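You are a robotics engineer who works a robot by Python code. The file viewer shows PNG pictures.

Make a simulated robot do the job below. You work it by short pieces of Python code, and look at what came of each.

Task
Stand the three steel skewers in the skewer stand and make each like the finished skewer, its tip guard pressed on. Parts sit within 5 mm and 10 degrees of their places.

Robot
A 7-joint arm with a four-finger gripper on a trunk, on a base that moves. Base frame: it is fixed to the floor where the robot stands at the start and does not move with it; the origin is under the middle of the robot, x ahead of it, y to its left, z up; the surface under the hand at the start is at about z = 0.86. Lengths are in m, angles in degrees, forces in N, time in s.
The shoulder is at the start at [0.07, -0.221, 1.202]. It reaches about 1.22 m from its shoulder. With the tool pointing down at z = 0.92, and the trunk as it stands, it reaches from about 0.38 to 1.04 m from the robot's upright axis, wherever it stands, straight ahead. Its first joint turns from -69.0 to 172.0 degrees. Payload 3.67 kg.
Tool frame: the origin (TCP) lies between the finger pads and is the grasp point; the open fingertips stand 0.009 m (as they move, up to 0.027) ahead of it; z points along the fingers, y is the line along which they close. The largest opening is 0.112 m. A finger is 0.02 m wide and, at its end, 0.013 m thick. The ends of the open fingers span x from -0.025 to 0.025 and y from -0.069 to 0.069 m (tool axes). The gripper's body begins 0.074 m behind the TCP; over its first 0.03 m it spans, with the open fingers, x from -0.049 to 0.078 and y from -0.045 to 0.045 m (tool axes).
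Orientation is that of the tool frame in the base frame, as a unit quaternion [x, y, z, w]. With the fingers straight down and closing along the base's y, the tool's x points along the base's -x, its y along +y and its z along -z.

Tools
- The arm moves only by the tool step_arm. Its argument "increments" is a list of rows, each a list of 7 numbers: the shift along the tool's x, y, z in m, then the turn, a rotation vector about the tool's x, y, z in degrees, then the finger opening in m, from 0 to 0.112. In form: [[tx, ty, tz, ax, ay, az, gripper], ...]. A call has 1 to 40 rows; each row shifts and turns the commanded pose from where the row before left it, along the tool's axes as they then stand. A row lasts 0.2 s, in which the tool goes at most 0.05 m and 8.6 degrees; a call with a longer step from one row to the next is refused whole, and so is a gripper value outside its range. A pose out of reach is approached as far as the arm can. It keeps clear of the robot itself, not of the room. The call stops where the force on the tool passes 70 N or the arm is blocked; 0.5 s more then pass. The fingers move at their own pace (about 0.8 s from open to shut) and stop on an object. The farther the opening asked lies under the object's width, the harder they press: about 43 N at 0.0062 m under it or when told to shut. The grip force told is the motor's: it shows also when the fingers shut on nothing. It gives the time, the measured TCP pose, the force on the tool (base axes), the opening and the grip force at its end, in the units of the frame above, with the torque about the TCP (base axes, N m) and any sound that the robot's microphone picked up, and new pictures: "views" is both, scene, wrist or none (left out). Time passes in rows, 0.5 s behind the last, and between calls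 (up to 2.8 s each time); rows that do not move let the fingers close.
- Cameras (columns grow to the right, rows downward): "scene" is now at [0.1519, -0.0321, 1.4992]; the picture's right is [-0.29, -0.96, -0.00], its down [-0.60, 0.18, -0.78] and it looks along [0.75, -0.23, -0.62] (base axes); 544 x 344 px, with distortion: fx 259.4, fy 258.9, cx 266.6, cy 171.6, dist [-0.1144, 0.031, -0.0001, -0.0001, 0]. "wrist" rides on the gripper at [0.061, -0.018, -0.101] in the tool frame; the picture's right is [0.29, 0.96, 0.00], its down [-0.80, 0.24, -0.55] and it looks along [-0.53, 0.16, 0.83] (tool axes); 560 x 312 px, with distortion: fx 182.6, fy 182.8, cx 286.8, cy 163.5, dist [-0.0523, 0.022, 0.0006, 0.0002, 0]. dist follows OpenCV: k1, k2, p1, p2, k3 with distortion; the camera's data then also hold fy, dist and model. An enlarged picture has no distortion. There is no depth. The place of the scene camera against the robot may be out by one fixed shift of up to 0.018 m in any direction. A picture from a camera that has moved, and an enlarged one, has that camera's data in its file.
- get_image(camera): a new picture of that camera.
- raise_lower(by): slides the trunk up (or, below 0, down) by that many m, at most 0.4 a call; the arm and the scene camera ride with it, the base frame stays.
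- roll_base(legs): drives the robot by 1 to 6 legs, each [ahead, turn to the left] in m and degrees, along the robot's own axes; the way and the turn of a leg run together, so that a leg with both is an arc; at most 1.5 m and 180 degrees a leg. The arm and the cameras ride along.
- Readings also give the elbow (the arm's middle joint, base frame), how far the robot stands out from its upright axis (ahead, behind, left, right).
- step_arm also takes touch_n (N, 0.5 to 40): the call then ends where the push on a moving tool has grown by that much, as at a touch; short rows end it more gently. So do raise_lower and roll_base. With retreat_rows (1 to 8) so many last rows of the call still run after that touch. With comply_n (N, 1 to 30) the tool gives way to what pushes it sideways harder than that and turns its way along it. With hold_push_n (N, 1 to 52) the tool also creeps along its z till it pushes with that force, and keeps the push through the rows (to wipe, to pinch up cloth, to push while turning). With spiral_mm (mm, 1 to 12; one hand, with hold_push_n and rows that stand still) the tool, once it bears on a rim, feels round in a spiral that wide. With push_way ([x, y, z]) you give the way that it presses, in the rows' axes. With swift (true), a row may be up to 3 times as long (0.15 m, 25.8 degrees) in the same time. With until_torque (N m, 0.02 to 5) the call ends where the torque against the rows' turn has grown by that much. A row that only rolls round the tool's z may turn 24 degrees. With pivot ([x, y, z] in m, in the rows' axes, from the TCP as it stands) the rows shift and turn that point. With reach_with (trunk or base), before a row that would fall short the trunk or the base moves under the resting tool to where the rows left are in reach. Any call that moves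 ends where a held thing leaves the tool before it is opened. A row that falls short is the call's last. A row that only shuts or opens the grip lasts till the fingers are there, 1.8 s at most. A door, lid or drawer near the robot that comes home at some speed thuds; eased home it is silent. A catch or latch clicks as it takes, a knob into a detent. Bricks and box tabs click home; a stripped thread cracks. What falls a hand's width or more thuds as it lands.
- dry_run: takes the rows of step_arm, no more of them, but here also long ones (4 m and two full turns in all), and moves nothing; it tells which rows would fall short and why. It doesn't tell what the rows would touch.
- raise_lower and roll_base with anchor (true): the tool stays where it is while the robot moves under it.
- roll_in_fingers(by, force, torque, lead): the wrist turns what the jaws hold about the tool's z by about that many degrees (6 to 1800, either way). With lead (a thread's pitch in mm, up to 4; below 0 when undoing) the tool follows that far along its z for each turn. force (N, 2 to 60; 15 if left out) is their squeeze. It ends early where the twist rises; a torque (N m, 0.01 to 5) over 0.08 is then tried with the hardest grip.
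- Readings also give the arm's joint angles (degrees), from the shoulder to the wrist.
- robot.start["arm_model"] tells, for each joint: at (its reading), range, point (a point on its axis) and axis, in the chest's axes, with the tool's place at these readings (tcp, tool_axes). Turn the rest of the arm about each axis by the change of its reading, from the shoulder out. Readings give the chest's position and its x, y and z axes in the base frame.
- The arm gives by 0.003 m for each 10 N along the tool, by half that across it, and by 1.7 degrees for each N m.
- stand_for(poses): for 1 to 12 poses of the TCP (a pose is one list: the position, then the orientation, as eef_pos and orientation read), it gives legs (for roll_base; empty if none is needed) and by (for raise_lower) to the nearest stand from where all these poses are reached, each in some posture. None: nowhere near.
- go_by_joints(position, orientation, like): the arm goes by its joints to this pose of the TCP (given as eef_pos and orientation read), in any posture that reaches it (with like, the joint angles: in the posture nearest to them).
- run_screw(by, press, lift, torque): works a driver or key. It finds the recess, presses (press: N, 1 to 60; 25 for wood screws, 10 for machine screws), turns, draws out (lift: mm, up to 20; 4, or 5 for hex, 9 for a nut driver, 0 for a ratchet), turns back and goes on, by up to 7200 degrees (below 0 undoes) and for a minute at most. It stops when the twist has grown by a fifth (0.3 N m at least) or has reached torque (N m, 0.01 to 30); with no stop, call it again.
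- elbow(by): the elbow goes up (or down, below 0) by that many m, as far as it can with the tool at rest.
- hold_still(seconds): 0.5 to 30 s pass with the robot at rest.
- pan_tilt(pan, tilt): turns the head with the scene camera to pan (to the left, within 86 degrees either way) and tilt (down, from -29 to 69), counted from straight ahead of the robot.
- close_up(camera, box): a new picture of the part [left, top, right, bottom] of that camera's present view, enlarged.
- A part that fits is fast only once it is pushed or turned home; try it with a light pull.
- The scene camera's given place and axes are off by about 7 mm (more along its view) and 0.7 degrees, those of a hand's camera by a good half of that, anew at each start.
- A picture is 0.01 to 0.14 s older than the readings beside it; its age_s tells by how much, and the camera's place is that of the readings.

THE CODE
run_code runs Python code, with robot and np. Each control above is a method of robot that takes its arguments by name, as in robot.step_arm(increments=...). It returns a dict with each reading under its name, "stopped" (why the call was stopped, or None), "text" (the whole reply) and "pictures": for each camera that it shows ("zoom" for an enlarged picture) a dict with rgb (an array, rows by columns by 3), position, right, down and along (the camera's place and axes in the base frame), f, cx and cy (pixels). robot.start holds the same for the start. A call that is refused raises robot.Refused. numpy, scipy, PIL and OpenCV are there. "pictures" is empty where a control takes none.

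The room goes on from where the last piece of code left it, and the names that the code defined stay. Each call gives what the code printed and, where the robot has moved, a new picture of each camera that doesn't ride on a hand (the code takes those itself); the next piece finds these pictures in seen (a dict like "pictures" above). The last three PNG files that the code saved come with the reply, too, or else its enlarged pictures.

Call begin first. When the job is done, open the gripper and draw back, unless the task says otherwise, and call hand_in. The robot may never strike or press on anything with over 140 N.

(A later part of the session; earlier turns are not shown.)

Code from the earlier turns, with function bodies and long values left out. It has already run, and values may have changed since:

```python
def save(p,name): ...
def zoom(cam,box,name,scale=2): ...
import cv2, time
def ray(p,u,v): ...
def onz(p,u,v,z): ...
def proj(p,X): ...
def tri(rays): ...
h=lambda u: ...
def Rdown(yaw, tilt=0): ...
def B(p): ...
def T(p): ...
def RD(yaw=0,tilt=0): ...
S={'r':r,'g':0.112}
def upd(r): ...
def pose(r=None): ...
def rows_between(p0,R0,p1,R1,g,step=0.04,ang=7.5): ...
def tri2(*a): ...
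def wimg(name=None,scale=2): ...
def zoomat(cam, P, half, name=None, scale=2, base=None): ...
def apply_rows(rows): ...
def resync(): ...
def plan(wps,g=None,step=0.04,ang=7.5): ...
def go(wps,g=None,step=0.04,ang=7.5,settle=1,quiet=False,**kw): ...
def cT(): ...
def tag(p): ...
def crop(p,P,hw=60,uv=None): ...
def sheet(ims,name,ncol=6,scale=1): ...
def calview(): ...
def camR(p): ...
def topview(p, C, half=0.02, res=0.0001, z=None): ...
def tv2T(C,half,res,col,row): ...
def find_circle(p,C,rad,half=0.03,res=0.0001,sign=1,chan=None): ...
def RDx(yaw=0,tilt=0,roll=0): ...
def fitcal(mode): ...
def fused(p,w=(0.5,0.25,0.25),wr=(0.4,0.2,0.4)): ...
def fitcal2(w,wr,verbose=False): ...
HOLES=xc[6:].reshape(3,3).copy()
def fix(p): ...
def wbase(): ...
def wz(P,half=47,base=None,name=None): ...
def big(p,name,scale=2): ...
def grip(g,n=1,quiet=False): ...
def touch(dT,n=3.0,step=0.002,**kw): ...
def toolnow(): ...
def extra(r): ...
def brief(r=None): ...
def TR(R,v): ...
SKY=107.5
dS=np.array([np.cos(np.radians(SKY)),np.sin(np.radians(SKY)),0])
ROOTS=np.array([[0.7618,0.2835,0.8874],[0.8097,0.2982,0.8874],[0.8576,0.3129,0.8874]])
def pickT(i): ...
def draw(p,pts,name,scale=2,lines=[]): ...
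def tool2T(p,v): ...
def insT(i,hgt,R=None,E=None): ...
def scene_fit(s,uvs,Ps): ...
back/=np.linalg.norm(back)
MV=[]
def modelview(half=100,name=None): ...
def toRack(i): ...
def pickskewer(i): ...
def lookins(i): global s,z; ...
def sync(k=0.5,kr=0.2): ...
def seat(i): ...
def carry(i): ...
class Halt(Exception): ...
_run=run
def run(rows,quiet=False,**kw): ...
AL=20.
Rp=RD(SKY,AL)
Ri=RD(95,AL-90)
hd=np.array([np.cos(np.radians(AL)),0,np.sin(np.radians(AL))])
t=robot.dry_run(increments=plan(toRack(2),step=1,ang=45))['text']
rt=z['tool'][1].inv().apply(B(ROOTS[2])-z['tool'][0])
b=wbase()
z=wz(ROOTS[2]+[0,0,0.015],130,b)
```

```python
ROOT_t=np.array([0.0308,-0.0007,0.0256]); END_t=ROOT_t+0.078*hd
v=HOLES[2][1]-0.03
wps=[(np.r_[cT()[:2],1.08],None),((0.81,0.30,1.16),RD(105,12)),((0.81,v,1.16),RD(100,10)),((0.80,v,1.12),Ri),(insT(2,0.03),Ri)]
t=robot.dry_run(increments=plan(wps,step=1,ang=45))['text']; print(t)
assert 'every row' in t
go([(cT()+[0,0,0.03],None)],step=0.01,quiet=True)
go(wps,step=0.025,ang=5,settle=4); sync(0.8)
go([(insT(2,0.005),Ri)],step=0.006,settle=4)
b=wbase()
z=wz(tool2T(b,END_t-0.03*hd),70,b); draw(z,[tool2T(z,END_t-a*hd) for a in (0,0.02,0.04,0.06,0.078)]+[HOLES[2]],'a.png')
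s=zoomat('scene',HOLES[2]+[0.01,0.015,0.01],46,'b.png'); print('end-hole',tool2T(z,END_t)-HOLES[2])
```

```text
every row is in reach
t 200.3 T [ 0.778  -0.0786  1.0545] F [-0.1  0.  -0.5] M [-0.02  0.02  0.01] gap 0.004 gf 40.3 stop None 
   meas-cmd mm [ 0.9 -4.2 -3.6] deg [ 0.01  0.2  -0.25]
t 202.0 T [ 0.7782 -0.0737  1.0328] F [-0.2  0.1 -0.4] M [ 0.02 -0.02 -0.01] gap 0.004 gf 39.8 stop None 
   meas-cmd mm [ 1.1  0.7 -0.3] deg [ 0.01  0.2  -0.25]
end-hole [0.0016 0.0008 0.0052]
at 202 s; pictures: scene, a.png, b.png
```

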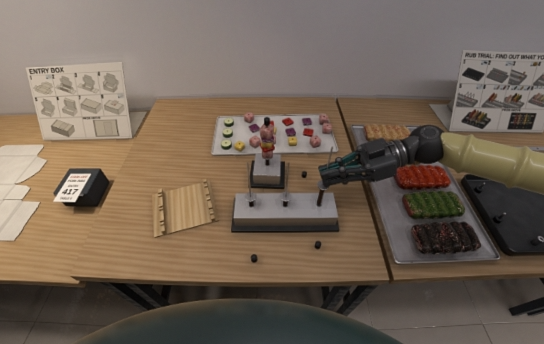

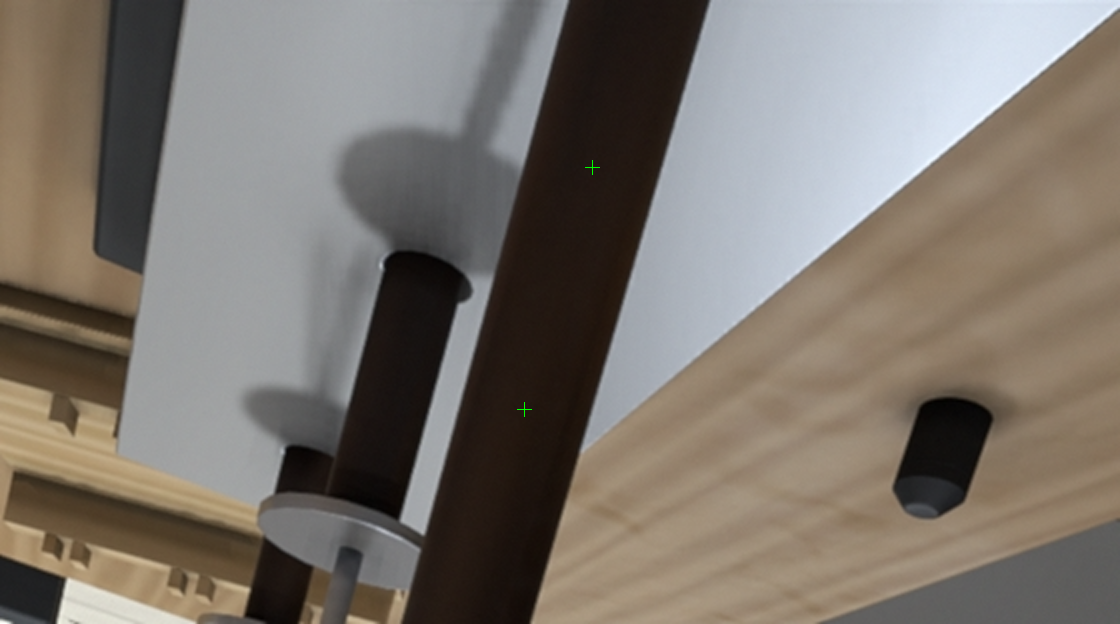

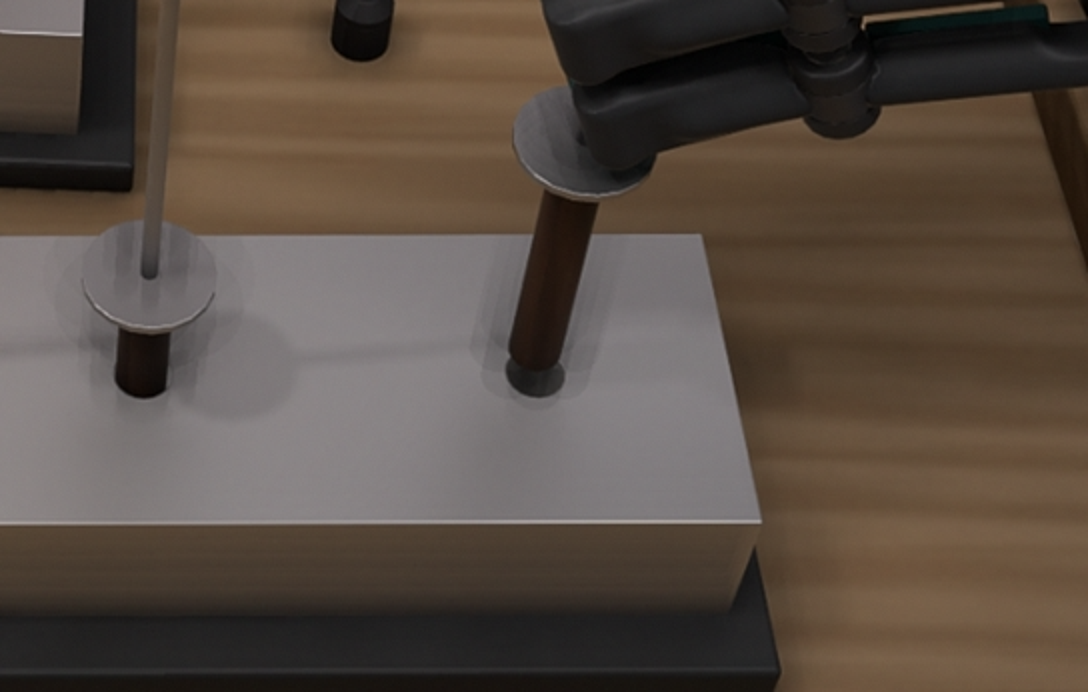

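```python
go([(cT()+[-0.002,-0.0008,-0.003],None)],settle=3)
s=zoomat('scene',HOLES[2]+[0.01,0.015,0.01],46,'a.png'); b=wbase(); print('end-hole',tool2T(b,END_t)-HOLES[2])
r=touch([0,0,-0.014],4,0.001)
s=zoomat('scene',HOLES[2]+[0.01,0.015,0.01],46,'b.png')
```

```text
t 202.9 T [ 0.7761 -0.0738  1.0298] F [-0.   0.3 -0. ] M [0.04 0.01 0.  ] gap 0.004 gf 39.3 stop None 
   meas-cmd mm [ 1.   1.4 -0.3] deg [-0.07  0.15 -0.19]
end-hole [-0.0009  0.0002  0.0021]
t 206.9 T [ 0.7769 -0.0732  1.0165] F [-0.1 -2.9 -1.4] M [-0.3  -0.04 -0.02] gap 0.004 gf 39.5 stop None 
   meas-cmd mm [1.8 2.  0.4] deg [ 0.03  0.08 -0.34]
at 207 s; pictures: scene, a.png, b.png
```

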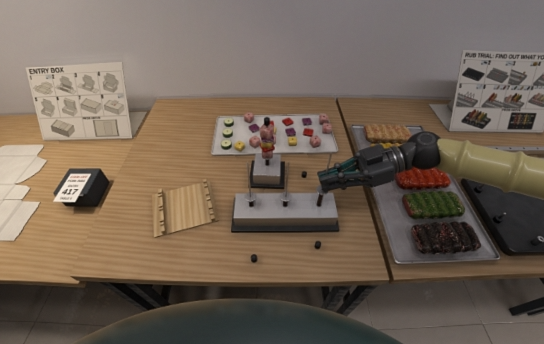

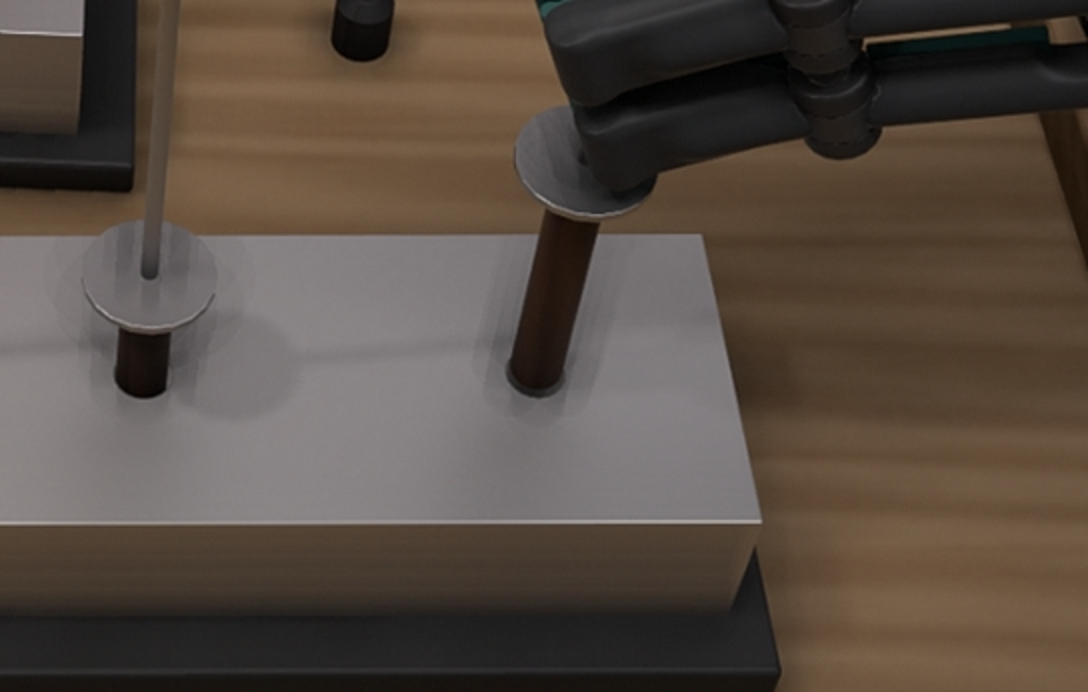

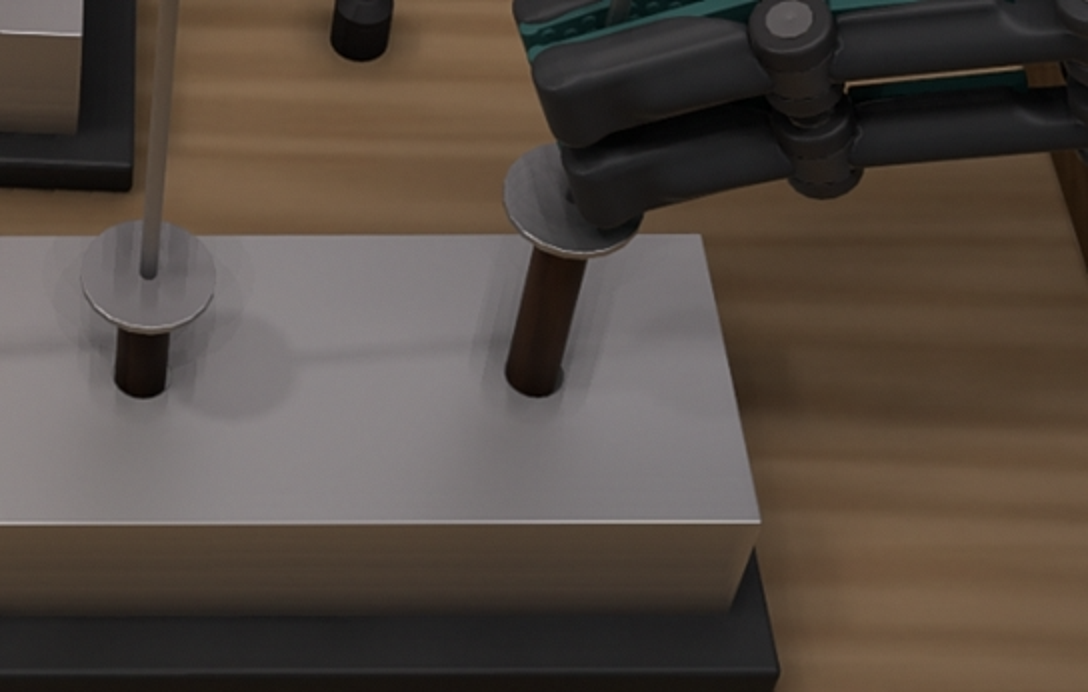

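```python
go([(cT()+[0,-0.0015,0],None)],settle=2)
r=touch([0,0,-0.034],8,0.002); b=wbase(); dep=HOLES[2][2]-tool2T(b,END_t)[2]; print('depth',dep)
assert abs(dep-0.040)<0.003
grip(0.012,2,True); grip(0.035,2)
go([(cT()+back*0.05+[0,0,0.015],None)],step=0.015)
modelview(60,'a.png')
s2=zoom('scene',[215,110,345,240],'b.png')
```

```text
t 207.6 T [ 0.776  -0.075   1.0162] F [ 0.4 -0.5  0.2] M [-0.06 -0.06 -0.02] gap 0.004 gf 39.7 stop None 
   meas-cmd mm [0.9 1.7 0.1] deg [ 0.   -0.28 -0.3 ]
TOUCH at [ 0.7751 -0.0767  0.9877] F [-0.6  0.7  1.3] M [ 0.01 -0.04 -0.04] gap 0.004 
depth 0.039956616778413334
t 213.3 T [ 0.7748 -0.0743  0.9867] F [0.1 0.1 0.2] M [0.   0.02 0.  ] gap 0.0346 gf 0.0 stop None 
t 214.6 T [ 0.7812 -0.1261  1.0022] F [-0.3 -0.4 -0.6] M [-0.01 -0.01  0.01] gap 0.0346 gf 0.2 stop None 
   meas-cmd mm [ 1.8  0.4 -0.5] deg [-0.   -0.16  0.1 ]
at 215 s; pictures: scene, a.png, b.png
```

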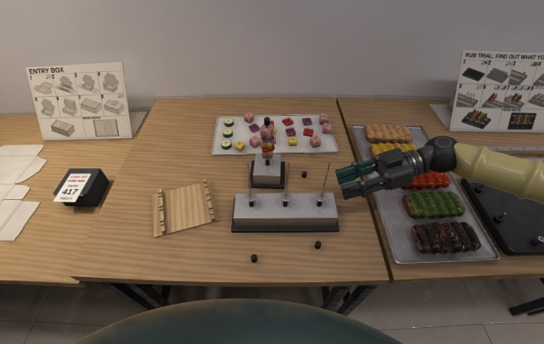

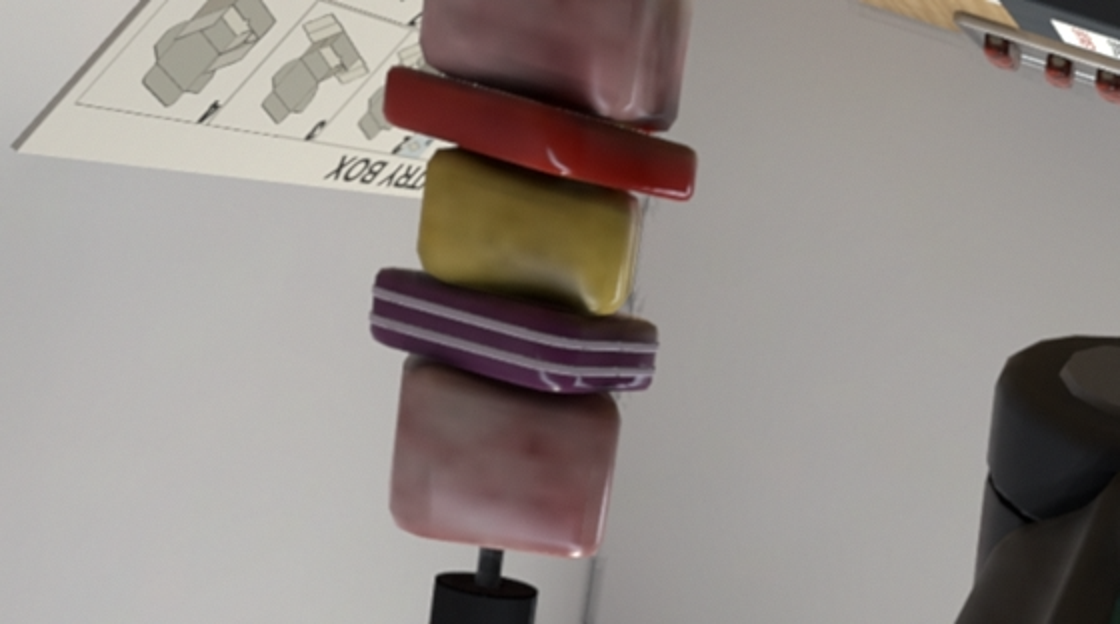

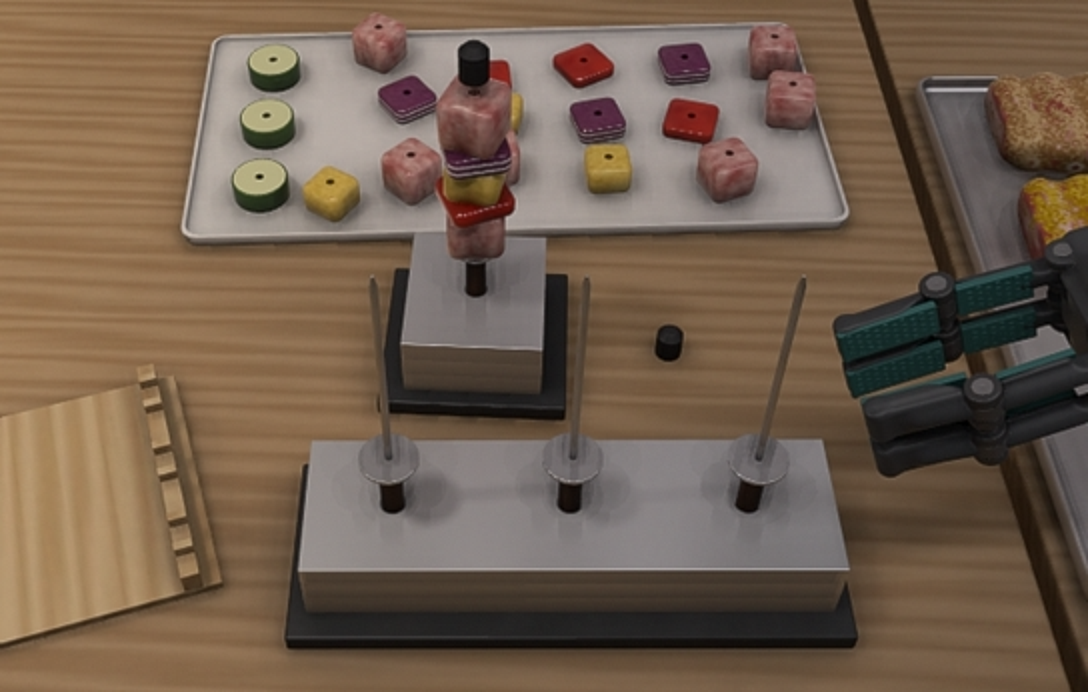

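```python
wps=[(np.r_[cT()[:2],1.12],None),((0.86,-0.15,1.17),RD(45,-20)),((0.90,-0.05,1.16),RD(0))]
t=robot.dry_run(increments=plan(wps,step=1,ang=45))['text']; print(t); assert 'every row' in t
go(wps,g=0.07,settle=3); sync(0.8); print(T(S['r']['elbow']),S['r']['joint angles'])
go([((0.93,0.06,1.15),RD(0))],settle=3); sync(0.5); print(T(S['r']['elbow']),S['r']['joint angles'])
b=wbase(); big(b,'a.png'); z=wz([0.922,0.077,1.03],47,b,'b.png'); MV.append((b,z))
```

```text
every row is in reach
t 219.7 T [ 0.9005 -0.0499  1.1592] F [-0.  -0.5 -0.3] M [ 0.05 -0.04  0.  ] gap 0.0699 gf 0.1 stop None 
   meas-cmd mm [ 0.5  0.1 -0.8] deg [-0.04 -0.23 -0.18]
[ 0.646  -0.4536  1.44  ] [128.8, 42.3, 63.0, 113.0, -64.0, -80.6, 61.6]
t 221.4 T [0.928  0.06   1.1494] F [ 0.1  0.3 -0.1] M [ 0.02 -0.03  0.03] gap 0.0699 gf 0.0 stop None 
   meas-cmd mm [-2.   0.  -0.6] deg [-0.04 -0.23 -0.18]
[ 0.7099 -0.3588  1.4584] [124.9, 30.1, 65.5, 106.1, -62.6, -77.6, 66.3]
at 221 s; pictures: scene, a.png, b.png
```

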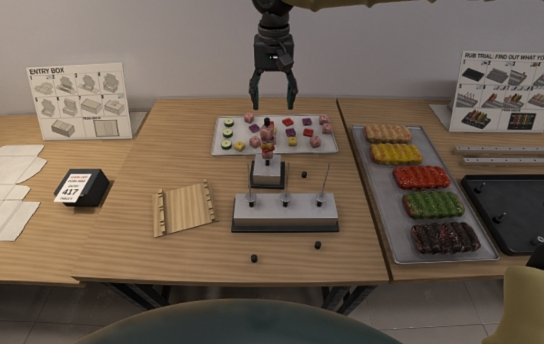

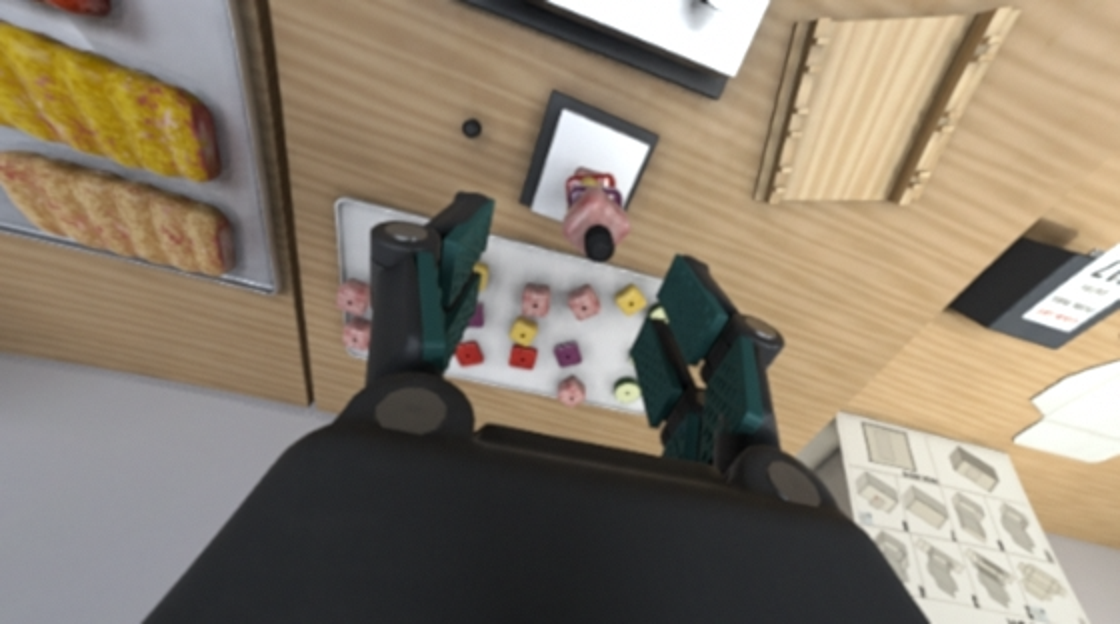

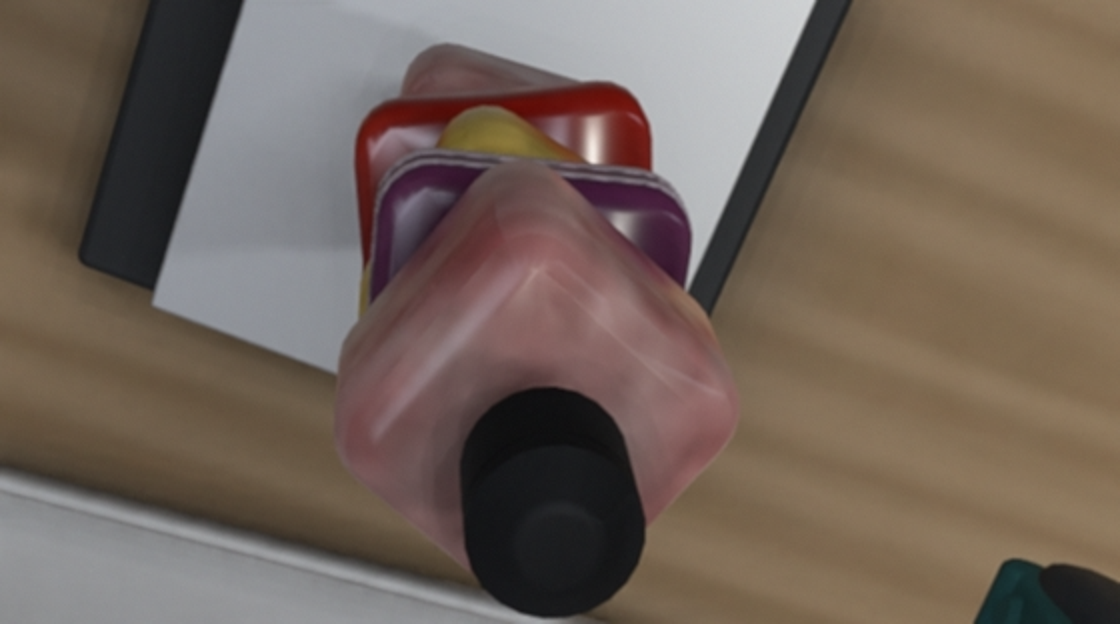

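```python
wps=[((1.12,0.06,1.15),RD(0)),((1.14,0.14,1.03),RD(0)),((1.14,0.03,1.03),RD(0)),((1.14,-0.09,1.03),RD(0))]
t=robot.dry_run(increments=plan(wps,step=1,ang=45))['text']; print(t); assert 'every row' in t
go(wps[:1],g=0.112,quiet=True)
TV=[]
for wp in wps[1:]:
    go([wp],settle=3); sync(0.7); print(T(S['r']['elbow']),S['r']['joint angles'])
    b=wbase(); z=wz([1.11,wp[0][1],0.88],130,b); TV.append((b,z))
ims=[topview(z,[1.11,0.04,0.875],0.26,0.0004)[320:980] for b,z in TV]
for k in range(3): big(ims[k],'abc'[k]+'.png',1)
```

```text
every row is in reach
t 225.4 T [1.1418 0.1408 1.0314] F [ 0.2  0.3 -0.2] M [-0.01 -0.    0.  ] gap 0.1117 gf 0.1 stop None 
   meas-cmd mm [1.8 0.8 1.4] deg [-0.29 -0.3  -0.18]
[ 0.8143 -0.1989  1.3499] [108.7, 11.6, 63.1, 69.1, -64.1, -76.1, 49.8]
t 227.1 T [1.1375 0.0319 1.0304] F [-0.2 -0.5  0.1] M [-0.03 -0.04 -0.02] gap 0.1117 gf 0.1 stop None 
   meas-cmd mm [-2.5  1.9  0.4] deg [-0.29 -0.3  -0.18]
[ 0.7893 -0.2876  1.354 ] [109.8, 21.5, 62.1, 75.5, -66.5, -75.7, 46.5]
t 228.8 T [ 1.1428 -0.092   1.0298] F [ 0.2 -0.2  0.2] M [-0.03 -0.02  0.  ] gap 0.1117 gf 0.0 stop None 
   meas-cmd mm [ 2.8 -2.  -0.2] deg [-0.29 -0.3  -0.18]
[ 0.7578 -0.363   1.351 ] [111.1, 30.6, 59.8, 77.7, -67.7, -75.9, 39.4]
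at 229 s; pictures: scene, a.png, b.png, c.png
```

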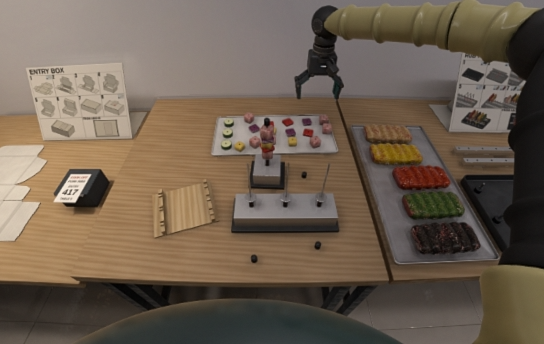

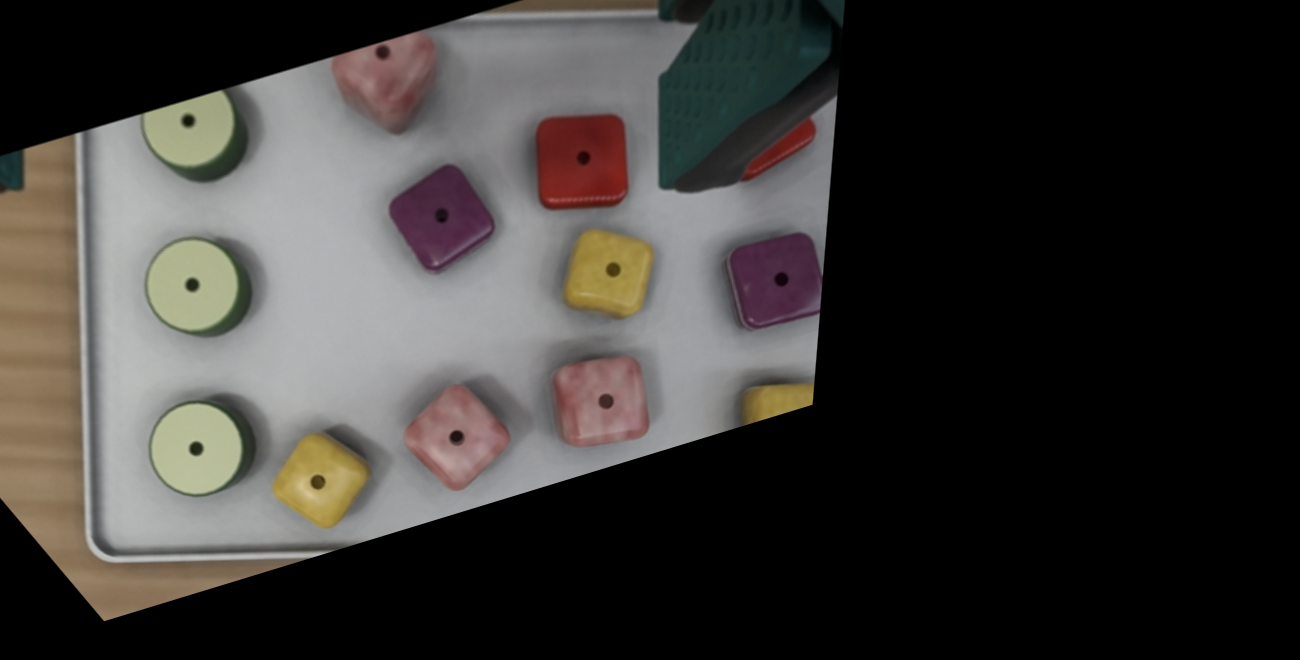

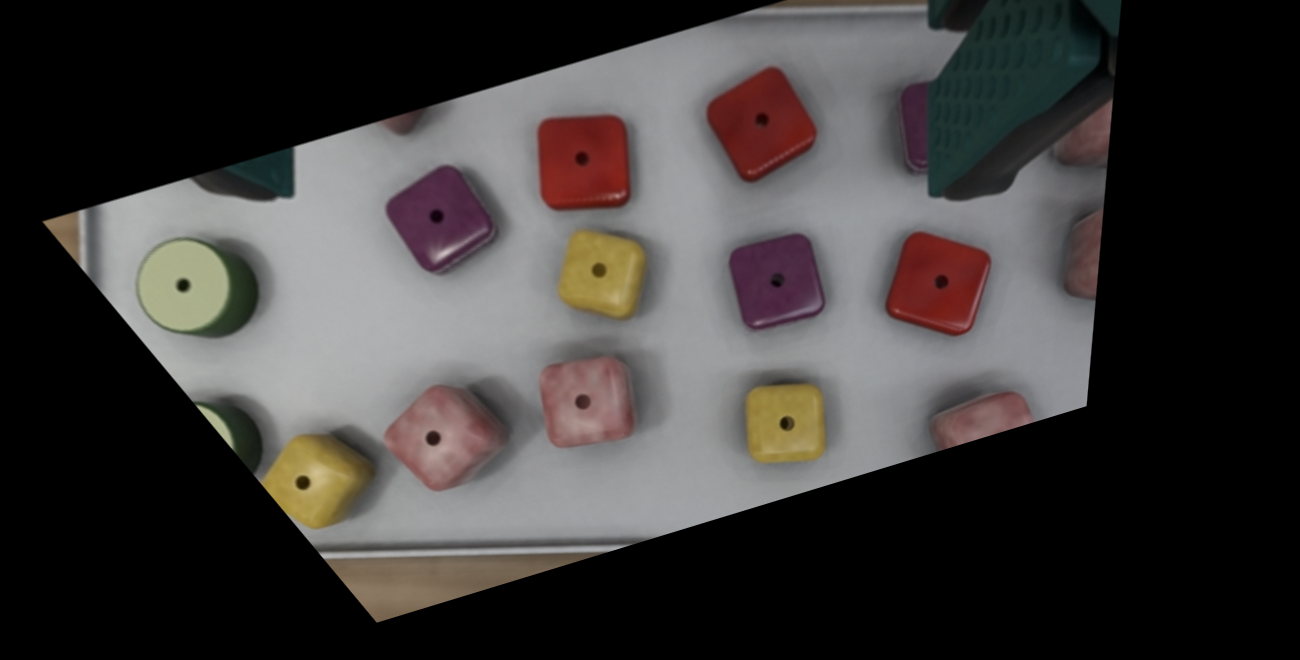

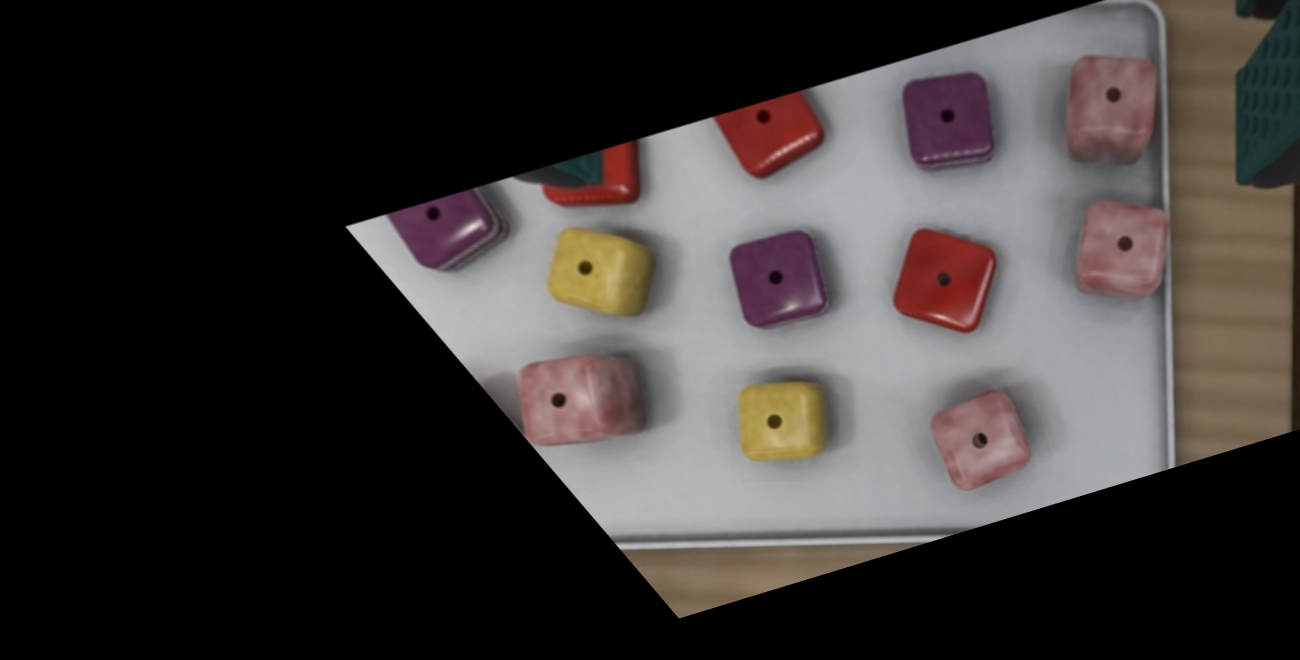

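```python
def tvray(k,c,r):
    X=B(tv2T([1.11,0.04,0.875],0.26,0.0004,c,r+320)); o=np.array(TV[k][1]['position']); d=X-o; return o,d/np.linalg.norm(d)
pk={'M1':[(0,456,437),(1,433,438)],'M2':[(0,606,401),(1,583,402),(2,558,400)],'M3':[(2,980,440)],'M4':[(2,1125,243)],'M5':[(2,1113,95)],'M6':[(0,382,52)],
    'P1':[(0,583,158),(1,581,159)],'P2':[(1,762,120),(2,763,117)],'P3':[(1,941,282),(2,943,279)],
    'Y1':[(0,318,482),(1,303,483)],'Y2':[(0,613,270),(1,599,270),(2,585,268)],'Y3':[(1,787,423),(2,774,422)],
    'O1':[(0,441,215),(1,436,216),(2,433,213)],'O2':[(0,781,279),(1,777,280),(2,775,277)],'O3':[(2,947,116)],
    'G1':[(0,196,449)],'G2':[(0,192,285),(1,183,285)],'G3':[(0,188,121)]}
for n,o in pk.items():
    if len(o)>1:
        X,e=tri([tvray(*a) for a in o]); print(n,T(X),np.round(e,4))
# the model: heights from the side views
A1,A2,A3,A4=[z for b,z in MV]
print('guard top',tri2((A2,462,603),(A4,557,545)))
```

```text
M1 [1.0674 0.1176 0.8958] [0.0003 0.0003]
M2 [1.0809 0.0622 0.8954] [0.0001 0.0006 0.0006]
P1 [1.1776 0.067  0.8769] [0.0002 0.0002]
P2 [ 1.1949 -0.0051  0.8739] [0.0005 0.0005]
P3 [ 1.13   -0.0772  0.8732] [0.0006 0.0006]
Y1 [1.0501 0.1698 0.8889] [0.0003 0.0003]
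Y2 [1.1314 0.0577 0.8872] [0.0003 0.0005 0.0006]
Y3 [ 1.0729 -0.0139  0.8857] [0.0003 0.0003]
O1 [1.1549 0.1235 0.8785] [0.0002 0.0007 0.0007]
O2 [ 1.1298 -0.0111  0.8776] [0.0002 0.0006 0.0007]
G2 [1.1261 0.2197 0.8836] [0. 0.]
guard top (array([0.9271, 0.0749, 1.0838]), array([0.0005, 0.0005]))
at 229 s; pictures: none, as the robot has not moved
```

```python
def sideview(p,C,hw=0.035,z0=0.90,z1=1.10,res=0.0002,ticks=True):
    o=T(p['position']); n=np.array(C[:2])-o[:2]; n/=np.linalg.norm(n); rgt=np.array([n[1],-n[0]])
    a=np.arange(-hw,hw,res); zz=np.arange(z1,z0,-res); Z,A=np.meshgrid(zz,a,indexing='ij')
    X=np.stack([C[0]+A.ravel()*rgt[0],C[1]+A.ravel()*rgt[1],Z.ravel()],1); uv=proj(p,B(X)).astype(np.float32)
    im=cv2.remap(p['rgb'],uv[:,0].reshape(Z.shape),uv[:,1].reshape(Z.shape),cv2.INTER_LINEAR)
    if ticks:
        for t in np.arange(np.ceil(z0*200)/200,z1,0.005):
            y=int(round((z1-t)/res)); L=16 if round(t*1000)%10==0 else 7; cv2.line(im,(0,y),(L,y),(0,255,0),1)
            if L==16: cv2.putText(im,'%d'%round(t*1000),(18,y+4),0,0.35,(0,255,0),1)
        cv2.line(im,(len(a)//2,0),(len(a)//2,10),(0,255,0),1)
    return im
MC=[0.927,0.075]
print([T(z['position']) for b,z in MV])
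sheet([sideview(z,MC,z0=0.94,z1=1.095) for b,z in MV[:3]],'a.png')
sheet([topview(A4,MC+[zz],0.03,0.0002) for zz in (0.978,0.991,1.010,1.026,1.055)],'b.png',3)
```

```text
[array([ 0.8134, -0.0739,  1.0029]), array([ 0.8135, -0.163 ,  1.0023]), array([ 0.8109, -0.2497,  0.9787]), array([0.8633, 0.0406, 1.2599])]
at 229 s; pictures: a.png, b.png
```

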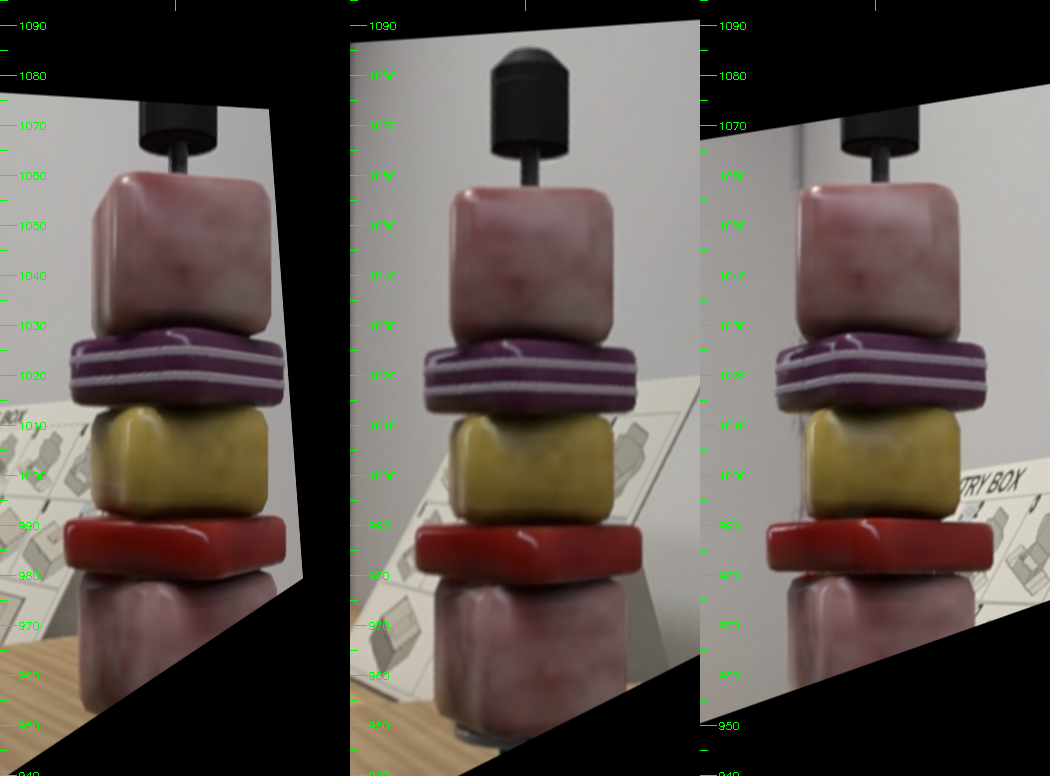

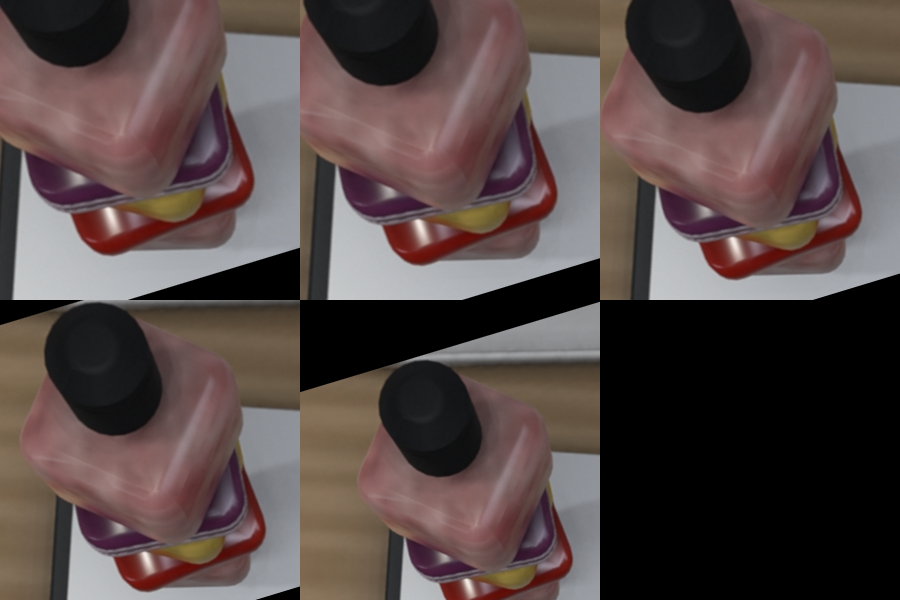

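```python
HT={'M':0.030,'P':0.010,'Y':0.022,'O':0.014,'G':0.018}; WD={'M':0.030,'P':0.035,'Y':0.029,'O':0.034,'G':0.037}
FLOOR=0.8645
yw={'M1':45,'M2':8,'M3':22,'M4':-6,'M5':-1,'M6':-38,'P1':2.5,'P2':28,'P3':-15,'Y1':52,'Y2':-12,'Y3':2,'O1':33,'O2':12,'O3':4,'G1':0,'G2':0,'G3':0}
PC={}
for n,o in pk.items():
    zt=FLOOR+HT[n[0]]; pts=[]
    for a in o:
        O,d=tvray(*a); pts.append(T(O+d*(zt-O[2])/d[2]))
    PC[n]=np.mean(pts,0)
def rect(c,yaw,x0,x1,y0,y1,k=15):
    xs=np.linspace(x0,x1,k); ys=np.linspace(y0,y1,k); X,Y=np.meshgrid(xs,ys); a=np.radians(yaw)
    return np.stack([c[0]+X.ravel()*np.cos(a)-Y.ravel()*np.sin(a),c[1]+X.ravel()*np.sin(a)+Y.ravel()*np.cos(a)],1)
def sdist(P,n):
    a=np.radians(yw[n]); d=P-PC[n][:2]; w=WD[n[0]]/2; rr=w if n[0]=='G' else 0.004
    q=np.abs(np.stack([d@[np.cos(a),np.sin(a)],d@[-np.sin(a),np.cos(a)]],1))-(w-rr)
    return (np.linalg.norm(np.maximum(q,0),axis=1)+np.minimum(q.max(1),0)-rr).min()
def room(n,yaw,left,extra=0.010):
    g=WD[n[0]]/2+extra/2
    P=np.vstack([rect(PC[n],yaw,-.025,.025,g,g+0.016),rect(PC[n],yaw,-.025,.025,-g-0.016,-g)])
    ds=[(sdist(P,m),m) for m in left if m!=n]
    ds.append((min((P[:,1]+0.162).min(),(1.232-P[:,0]).min(),(P[:,0]-1.026).min(),(0.262-P[:,1]).min()),'rim'))
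    d=min(ds); return round(d[0]*1000,1),d[1]
LEFT=list(PC)
for n in PC:
    if n[0]!='G': print(n,PC[n],yw[n],room(n,yw[n],LEFT),room(n,yw[n]+90,LEFT))
# width of the pieces from rectified tops
ims=[]
for n,k in [('M2',1),('M3',2),('P3',2),('Y3',1),('O2',1),('M6',0)]:
    im=topview(TV[k][1],PC[n],0.025,0.000125).copy(); w=WD[n[0]]/2
    P=rect([0,0],yw[n],-w,w,-w,w,2)[[0,1,3,2]]; cv2.polylines(im,[np.int32(np.stack([199.5-P[:,1]/0.000125,199.5-P[:,0]/0.000125],1))],True,(0,255,0),1); ims.append(im)
sheet(ims,'a.png',3,0.8)
```

```text
M1 [1.0673 0.1179 0.8945] 45 (np.float64(-2.0), 'M2') (np.float64(-1.8), 'rim')
M2 [1.081  0.0624 0.8945] 8 (np.float64(1.4), 'M1') (np.float64(-4.0), 'Y2')
M3 [ 1.0667 -0.0936  0.8945] 22 (np.float64(4.0), 'rim') (np.float64(-2.1), 'rim')
M4 [ 1.1397 -0.1474  0.8945] -6 (np.float64(-23.8), 'rim') (np.float64(-14.0), 'rim')
M5 [ 1.1945 -0.1429  0.8945] -1 (np.float64(-17.3), 'rim') (np.float64(-6.5), 'rim')
M6 [1.2104 0.145  0.8945] -38 (np.float64(-20.2), 'rim') (np.float64(-22.1), 'rim')
P1 [1.1786 0.067  0.8745] 2.5 (np.float64(-2.5), 'O1') (np.float64(-6.7), 'Y2')
P2 [ 1.1946 -0.0051  0.8745] 28 (np.float64(-2.8), 'rim') (np.float64(-8.4), 'rim')
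P3 [ 1.1297 -0.0771  0.8745] -15 (np.float64(3.9), 'O2') (np.float64(3.6), 'O3')
Y1 [1.0499 0.1708 0.8865] 52 (np.float64(-19.5), 'rim') (np.float64(-17.7), 'rim')
Y2 [1.1315 0.0579 0.8865] -12 (np.float64(-1.3), 'P1') (np.float64(-9.8), 'P1')
Y3 [ 1.0729 -0.014   0.8865] 2 (np.float64(14.5), 'O2') (np.float64(2.3), 'O2')
O1 [1.1549 0.1236 0.8785] 33 (np.float64(0.1), 'P1') (np.float64(2.5), 'M6')
O2 [ 1.1296 -0.011   0.8785] 12 (np.float64(4.6), 'P3') (np.float64(1.9), 'Y3')
O3 [ 1.1938 -0.0794  0.8785] 4 (np.float64(9.5), 'M5') (np.float64(-1.5), 'rim')
at 229 s; pictures: a.png
```

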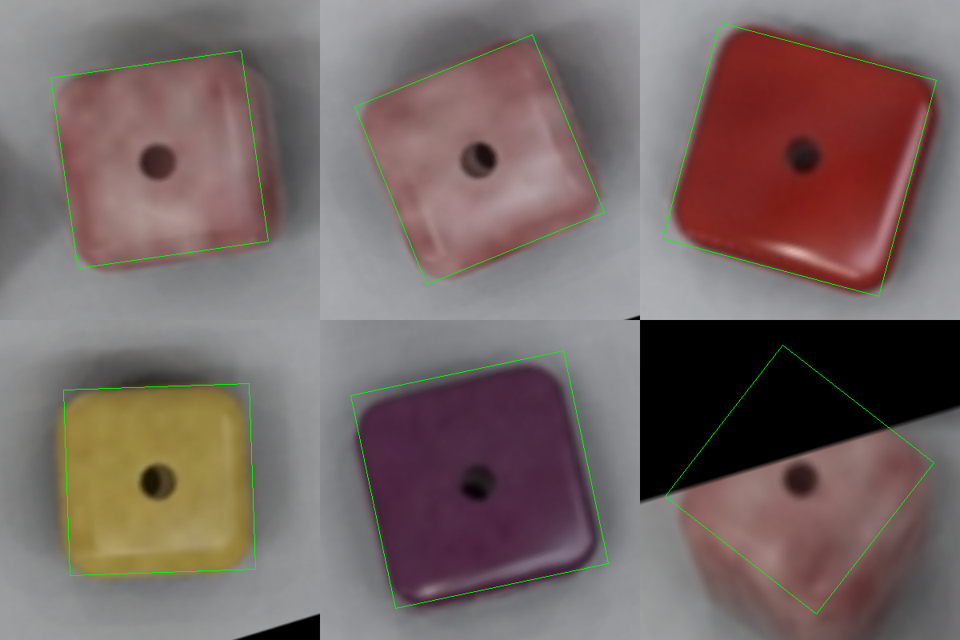

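```python
WD.update({'P':0.0355,'Y':0.030,'O':0.033}); TIPZ=0.0268; ZSAFE=1.155
def tool_pt(p,X): return p['tool'][1].inv().apply(B(X)-p['tool'][0])
def rough_check(wps):
    t=robot.dry_run(increments=plan(wps,step=1,ang=45))['text']
    if 'every row' not in t: raise Halt(t)
def findhole(P,half=0.008):
    z=wz(P,47)
    X,rd,q,vis=find_circle(z,P,0.0028,half=half,res=0.00005)
    return X,rd,q,vis,z
def hover(n,yaw,extra=0.010,dx=0.0):
    R=RD(yaw); P=PC[n]; S['n']=n; S['pyaw']=yaw; S['dx']=dx
    c=cT(); wps=[]
    if c[0]<1.02:
        if c[2]<ZSAFE-0.005: wps.append((np.r_[c[:2],ZSAFE],None))
        wps.append(((max(P[0],1.08),P[1],ZSAFE),R))
    wps+=[((max(P[0],1.08),P[1],1.02),R),((P[0],P[1],0.945),R)]
    rough_check(wps); go(wps,g=WD[n[0]]+extra,settle=3,quiet=True)
    sync(0.6)
    X,rd,q,vis,z=findhole(P,0.010)
    d=X-T(z['tool'][0]); print(n,'hole',X,'shift',((X-P)*1000).round(1),'r',round(rd*1000,2),'q',round(q*1000,3),'rel',(d*1000).round(1),'elbow',T(S['r']['elbow']))
    if q>0.00012 or abs(rd-0.0028)>0.0005: big(vis,'a.png',1); raise Halt('hole not found')
    PC[n]=X; S['cp']=B(np.r_[T(z['tool'][0])[:2],cT()[2]])
    return vis,z
vis,z=hover('M3',22)
b=wbase(); zz=wz(PC['M3'],110,b); sheet([cv2.resize(vis,(312,312)),zz['rgb']],'a.png')
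```

```text
M3 hole [ 1.0661 -0.0945  0.8945] shift [-0.6 -0.9  0. ] r 2.88 q 0.022 rel [ -1.8   0.1 -50.3] elbow [ 0.7393 -0.4109  1.3206]
at 231 s; pictures: scene, a.png
```

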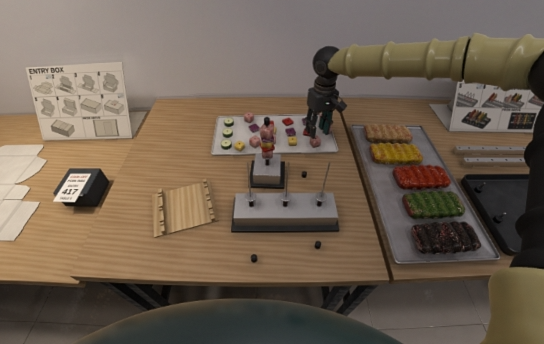

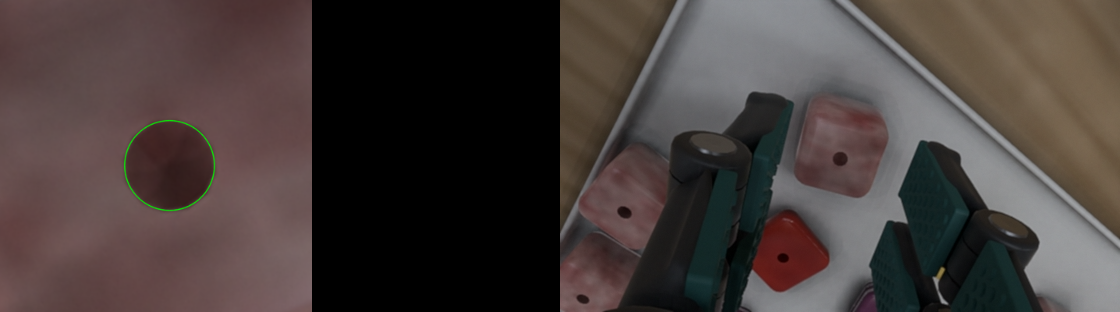

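```python
DEPTH={'M':0.012,'Y':0.012}
def take(sq=0.0025):
    n=S['n']; k=n[0]; P=PC[n]; off=TR(S['cR'],[S['dx'],0,0])
    xy=P[:2]+off[:2]
    if k in DEPTH:
        zg=P[2]-DEPTH[k]+TIPZ
        go([(np.r_[xy,P[2]+TIPZ+0.006],None)],quiet=True,step=0.01)
        r=touch([0,0,zg-cT()[2]],3,0.003,quiet=True)
        if r['stopped']: raise Halt('touched on the way down at %s'%cT())
    else:
        go([(np.r_[xy,max(P[2],S.get('ztop',0))+TIPZ+0.005],None)],quiet=True,step=0.01)
        r=touch([0,0,FLOOR+TIPZ-0.005-cT()[2]],3,0.0015,quiet=True)
        print('floor touch',cT()[2]-TIPZ,r['stopped'] is not None)
        if not r['stopped'] or abs(cT()[2]-TIPZ-FLOOR)>0.0025: raise Halt('floor not as expected')
        zf=cT()[2]
        go([(cT()+[0,0,0.0008],None)],quiet=True)
    b=wbase(); zt=T(b['tool'][0])[2]
    S['top_t']=zt-P[2] if k in DEPTH else TIPZ+0.0008-HT[k]
    grip(WD[k]+0.002,1,True); r=grip(WD[k]-sq,4)
    if r['grip_force']<5 or r['grip_force']>30: raise Halt('grip force')
    go([(cT()+[0,0,0.012],None)],step=0.004,quiet=True,settle=0)
    r=go([(cT()+[0,0,0.04],None)],step=0.015,quiet=True,settle=2)
    return inhand()
def inhand():
    b=wbase(); P=tool2T(b,[-S['dx'],0,S['top_t']])
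    X,rd,q,vis,z=findhole(P,0.008)
    S['hole_t']=tool_pt(z,X); print('hole in tool',(S['hole_t']*1000).round(2),'r',round(rd*1000,2),'q',round(q*1000,3),'gap',S['r']['finger_gap'],'gf',S['r']['grip_force'])
    if q>0.00012 or abs(rd-0.0028)>0.0005: big(vis,'a.png',1); raise Halt('hole not found in hand')
    return vis,z
vis,z=take()
s=zoomat('scene',cT()+[0.01,0.015,-0.02],46,None)
sheet([z['rgb'],s['rgb']],'a.png')
```

```text
t 234.9 T [ 1.0661 -0.093   0.9086] F [-0.1 -0.1  0.4] M [0.03 0.   0.  ] gap 0.031 gf 24.7 stop None 
hole in tool [ 0.17 -0.54 14.19] r 2.9 q 0.02 gap 0.031 gf 24.2
at 237 s; pictures: scene, a.png
```

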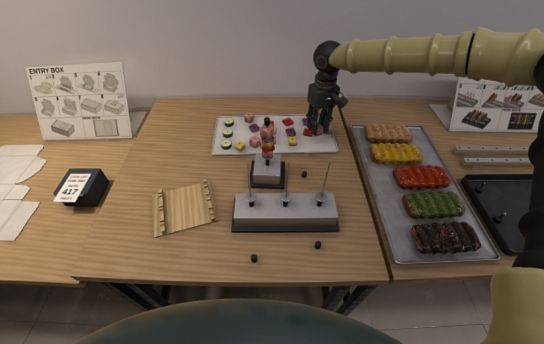

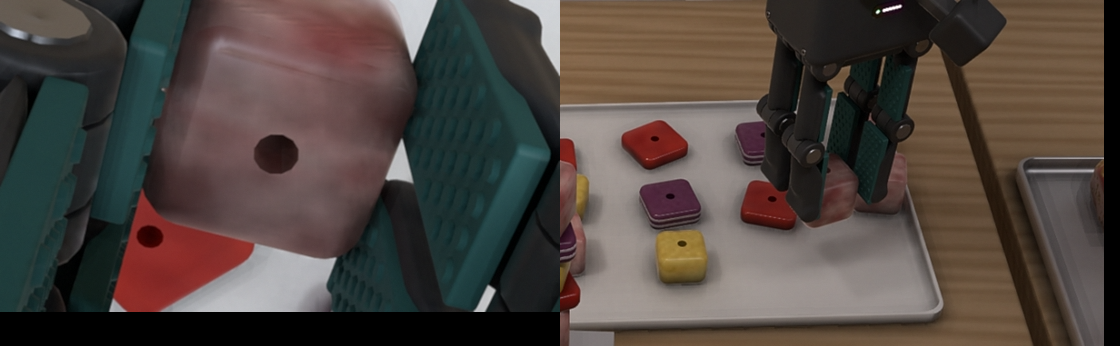

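```python
WD['M']=0.031
TIPS=HOLES+[0,0,0.1645]
wps=[((1.07,-0.09,ZSAFE),None),((0.86,0.0,1.165),RD(0)),((0.83,0.10,1.165),RD(0))]
rough_check(wps); go(wps,settle=4); sync(0.6)
TP=[]
def tipviews():
    b=wbase(); TP.append([wz(P,47,b) for P in TIPS])
tipviews()
for wp in [((0.83,0.03,1.14),RD(0)),((0.81,-0.04,1.14),RD(0))]:
    rough_check([wp]); go([wp],settle=4,quiet=True); tipviews()
def mark(im):
    im=im.copy(); n=im.shape[0]//2
    for d in (-1,1): cv2.line(im,(n+d*8,n),(n+d*14,n),(0,255,0),1); cv2.line(im,(n,n+d*8),(n,n+d*14),(0,255,0),1)
    return im
sheet([mark(crop(z,P,80)) if z else np.zeros((160,160,3),np.uint8) for zs in TP for z,P in zip(zs,TIPS)],'a.png',3,2)
```

```text
t 241.1 T [0.8295 0.101  1.1659] F [ 0.1  0.6 -0.1] M [0.02 0.02 0.01] gap 0.031 gf 25.1 stop None 
   meas-cmd mm [-0.5  1.   0.9] deg [-0.13 -0.09  0.4 ]
at 244 s; pictures: scene, a.png
```

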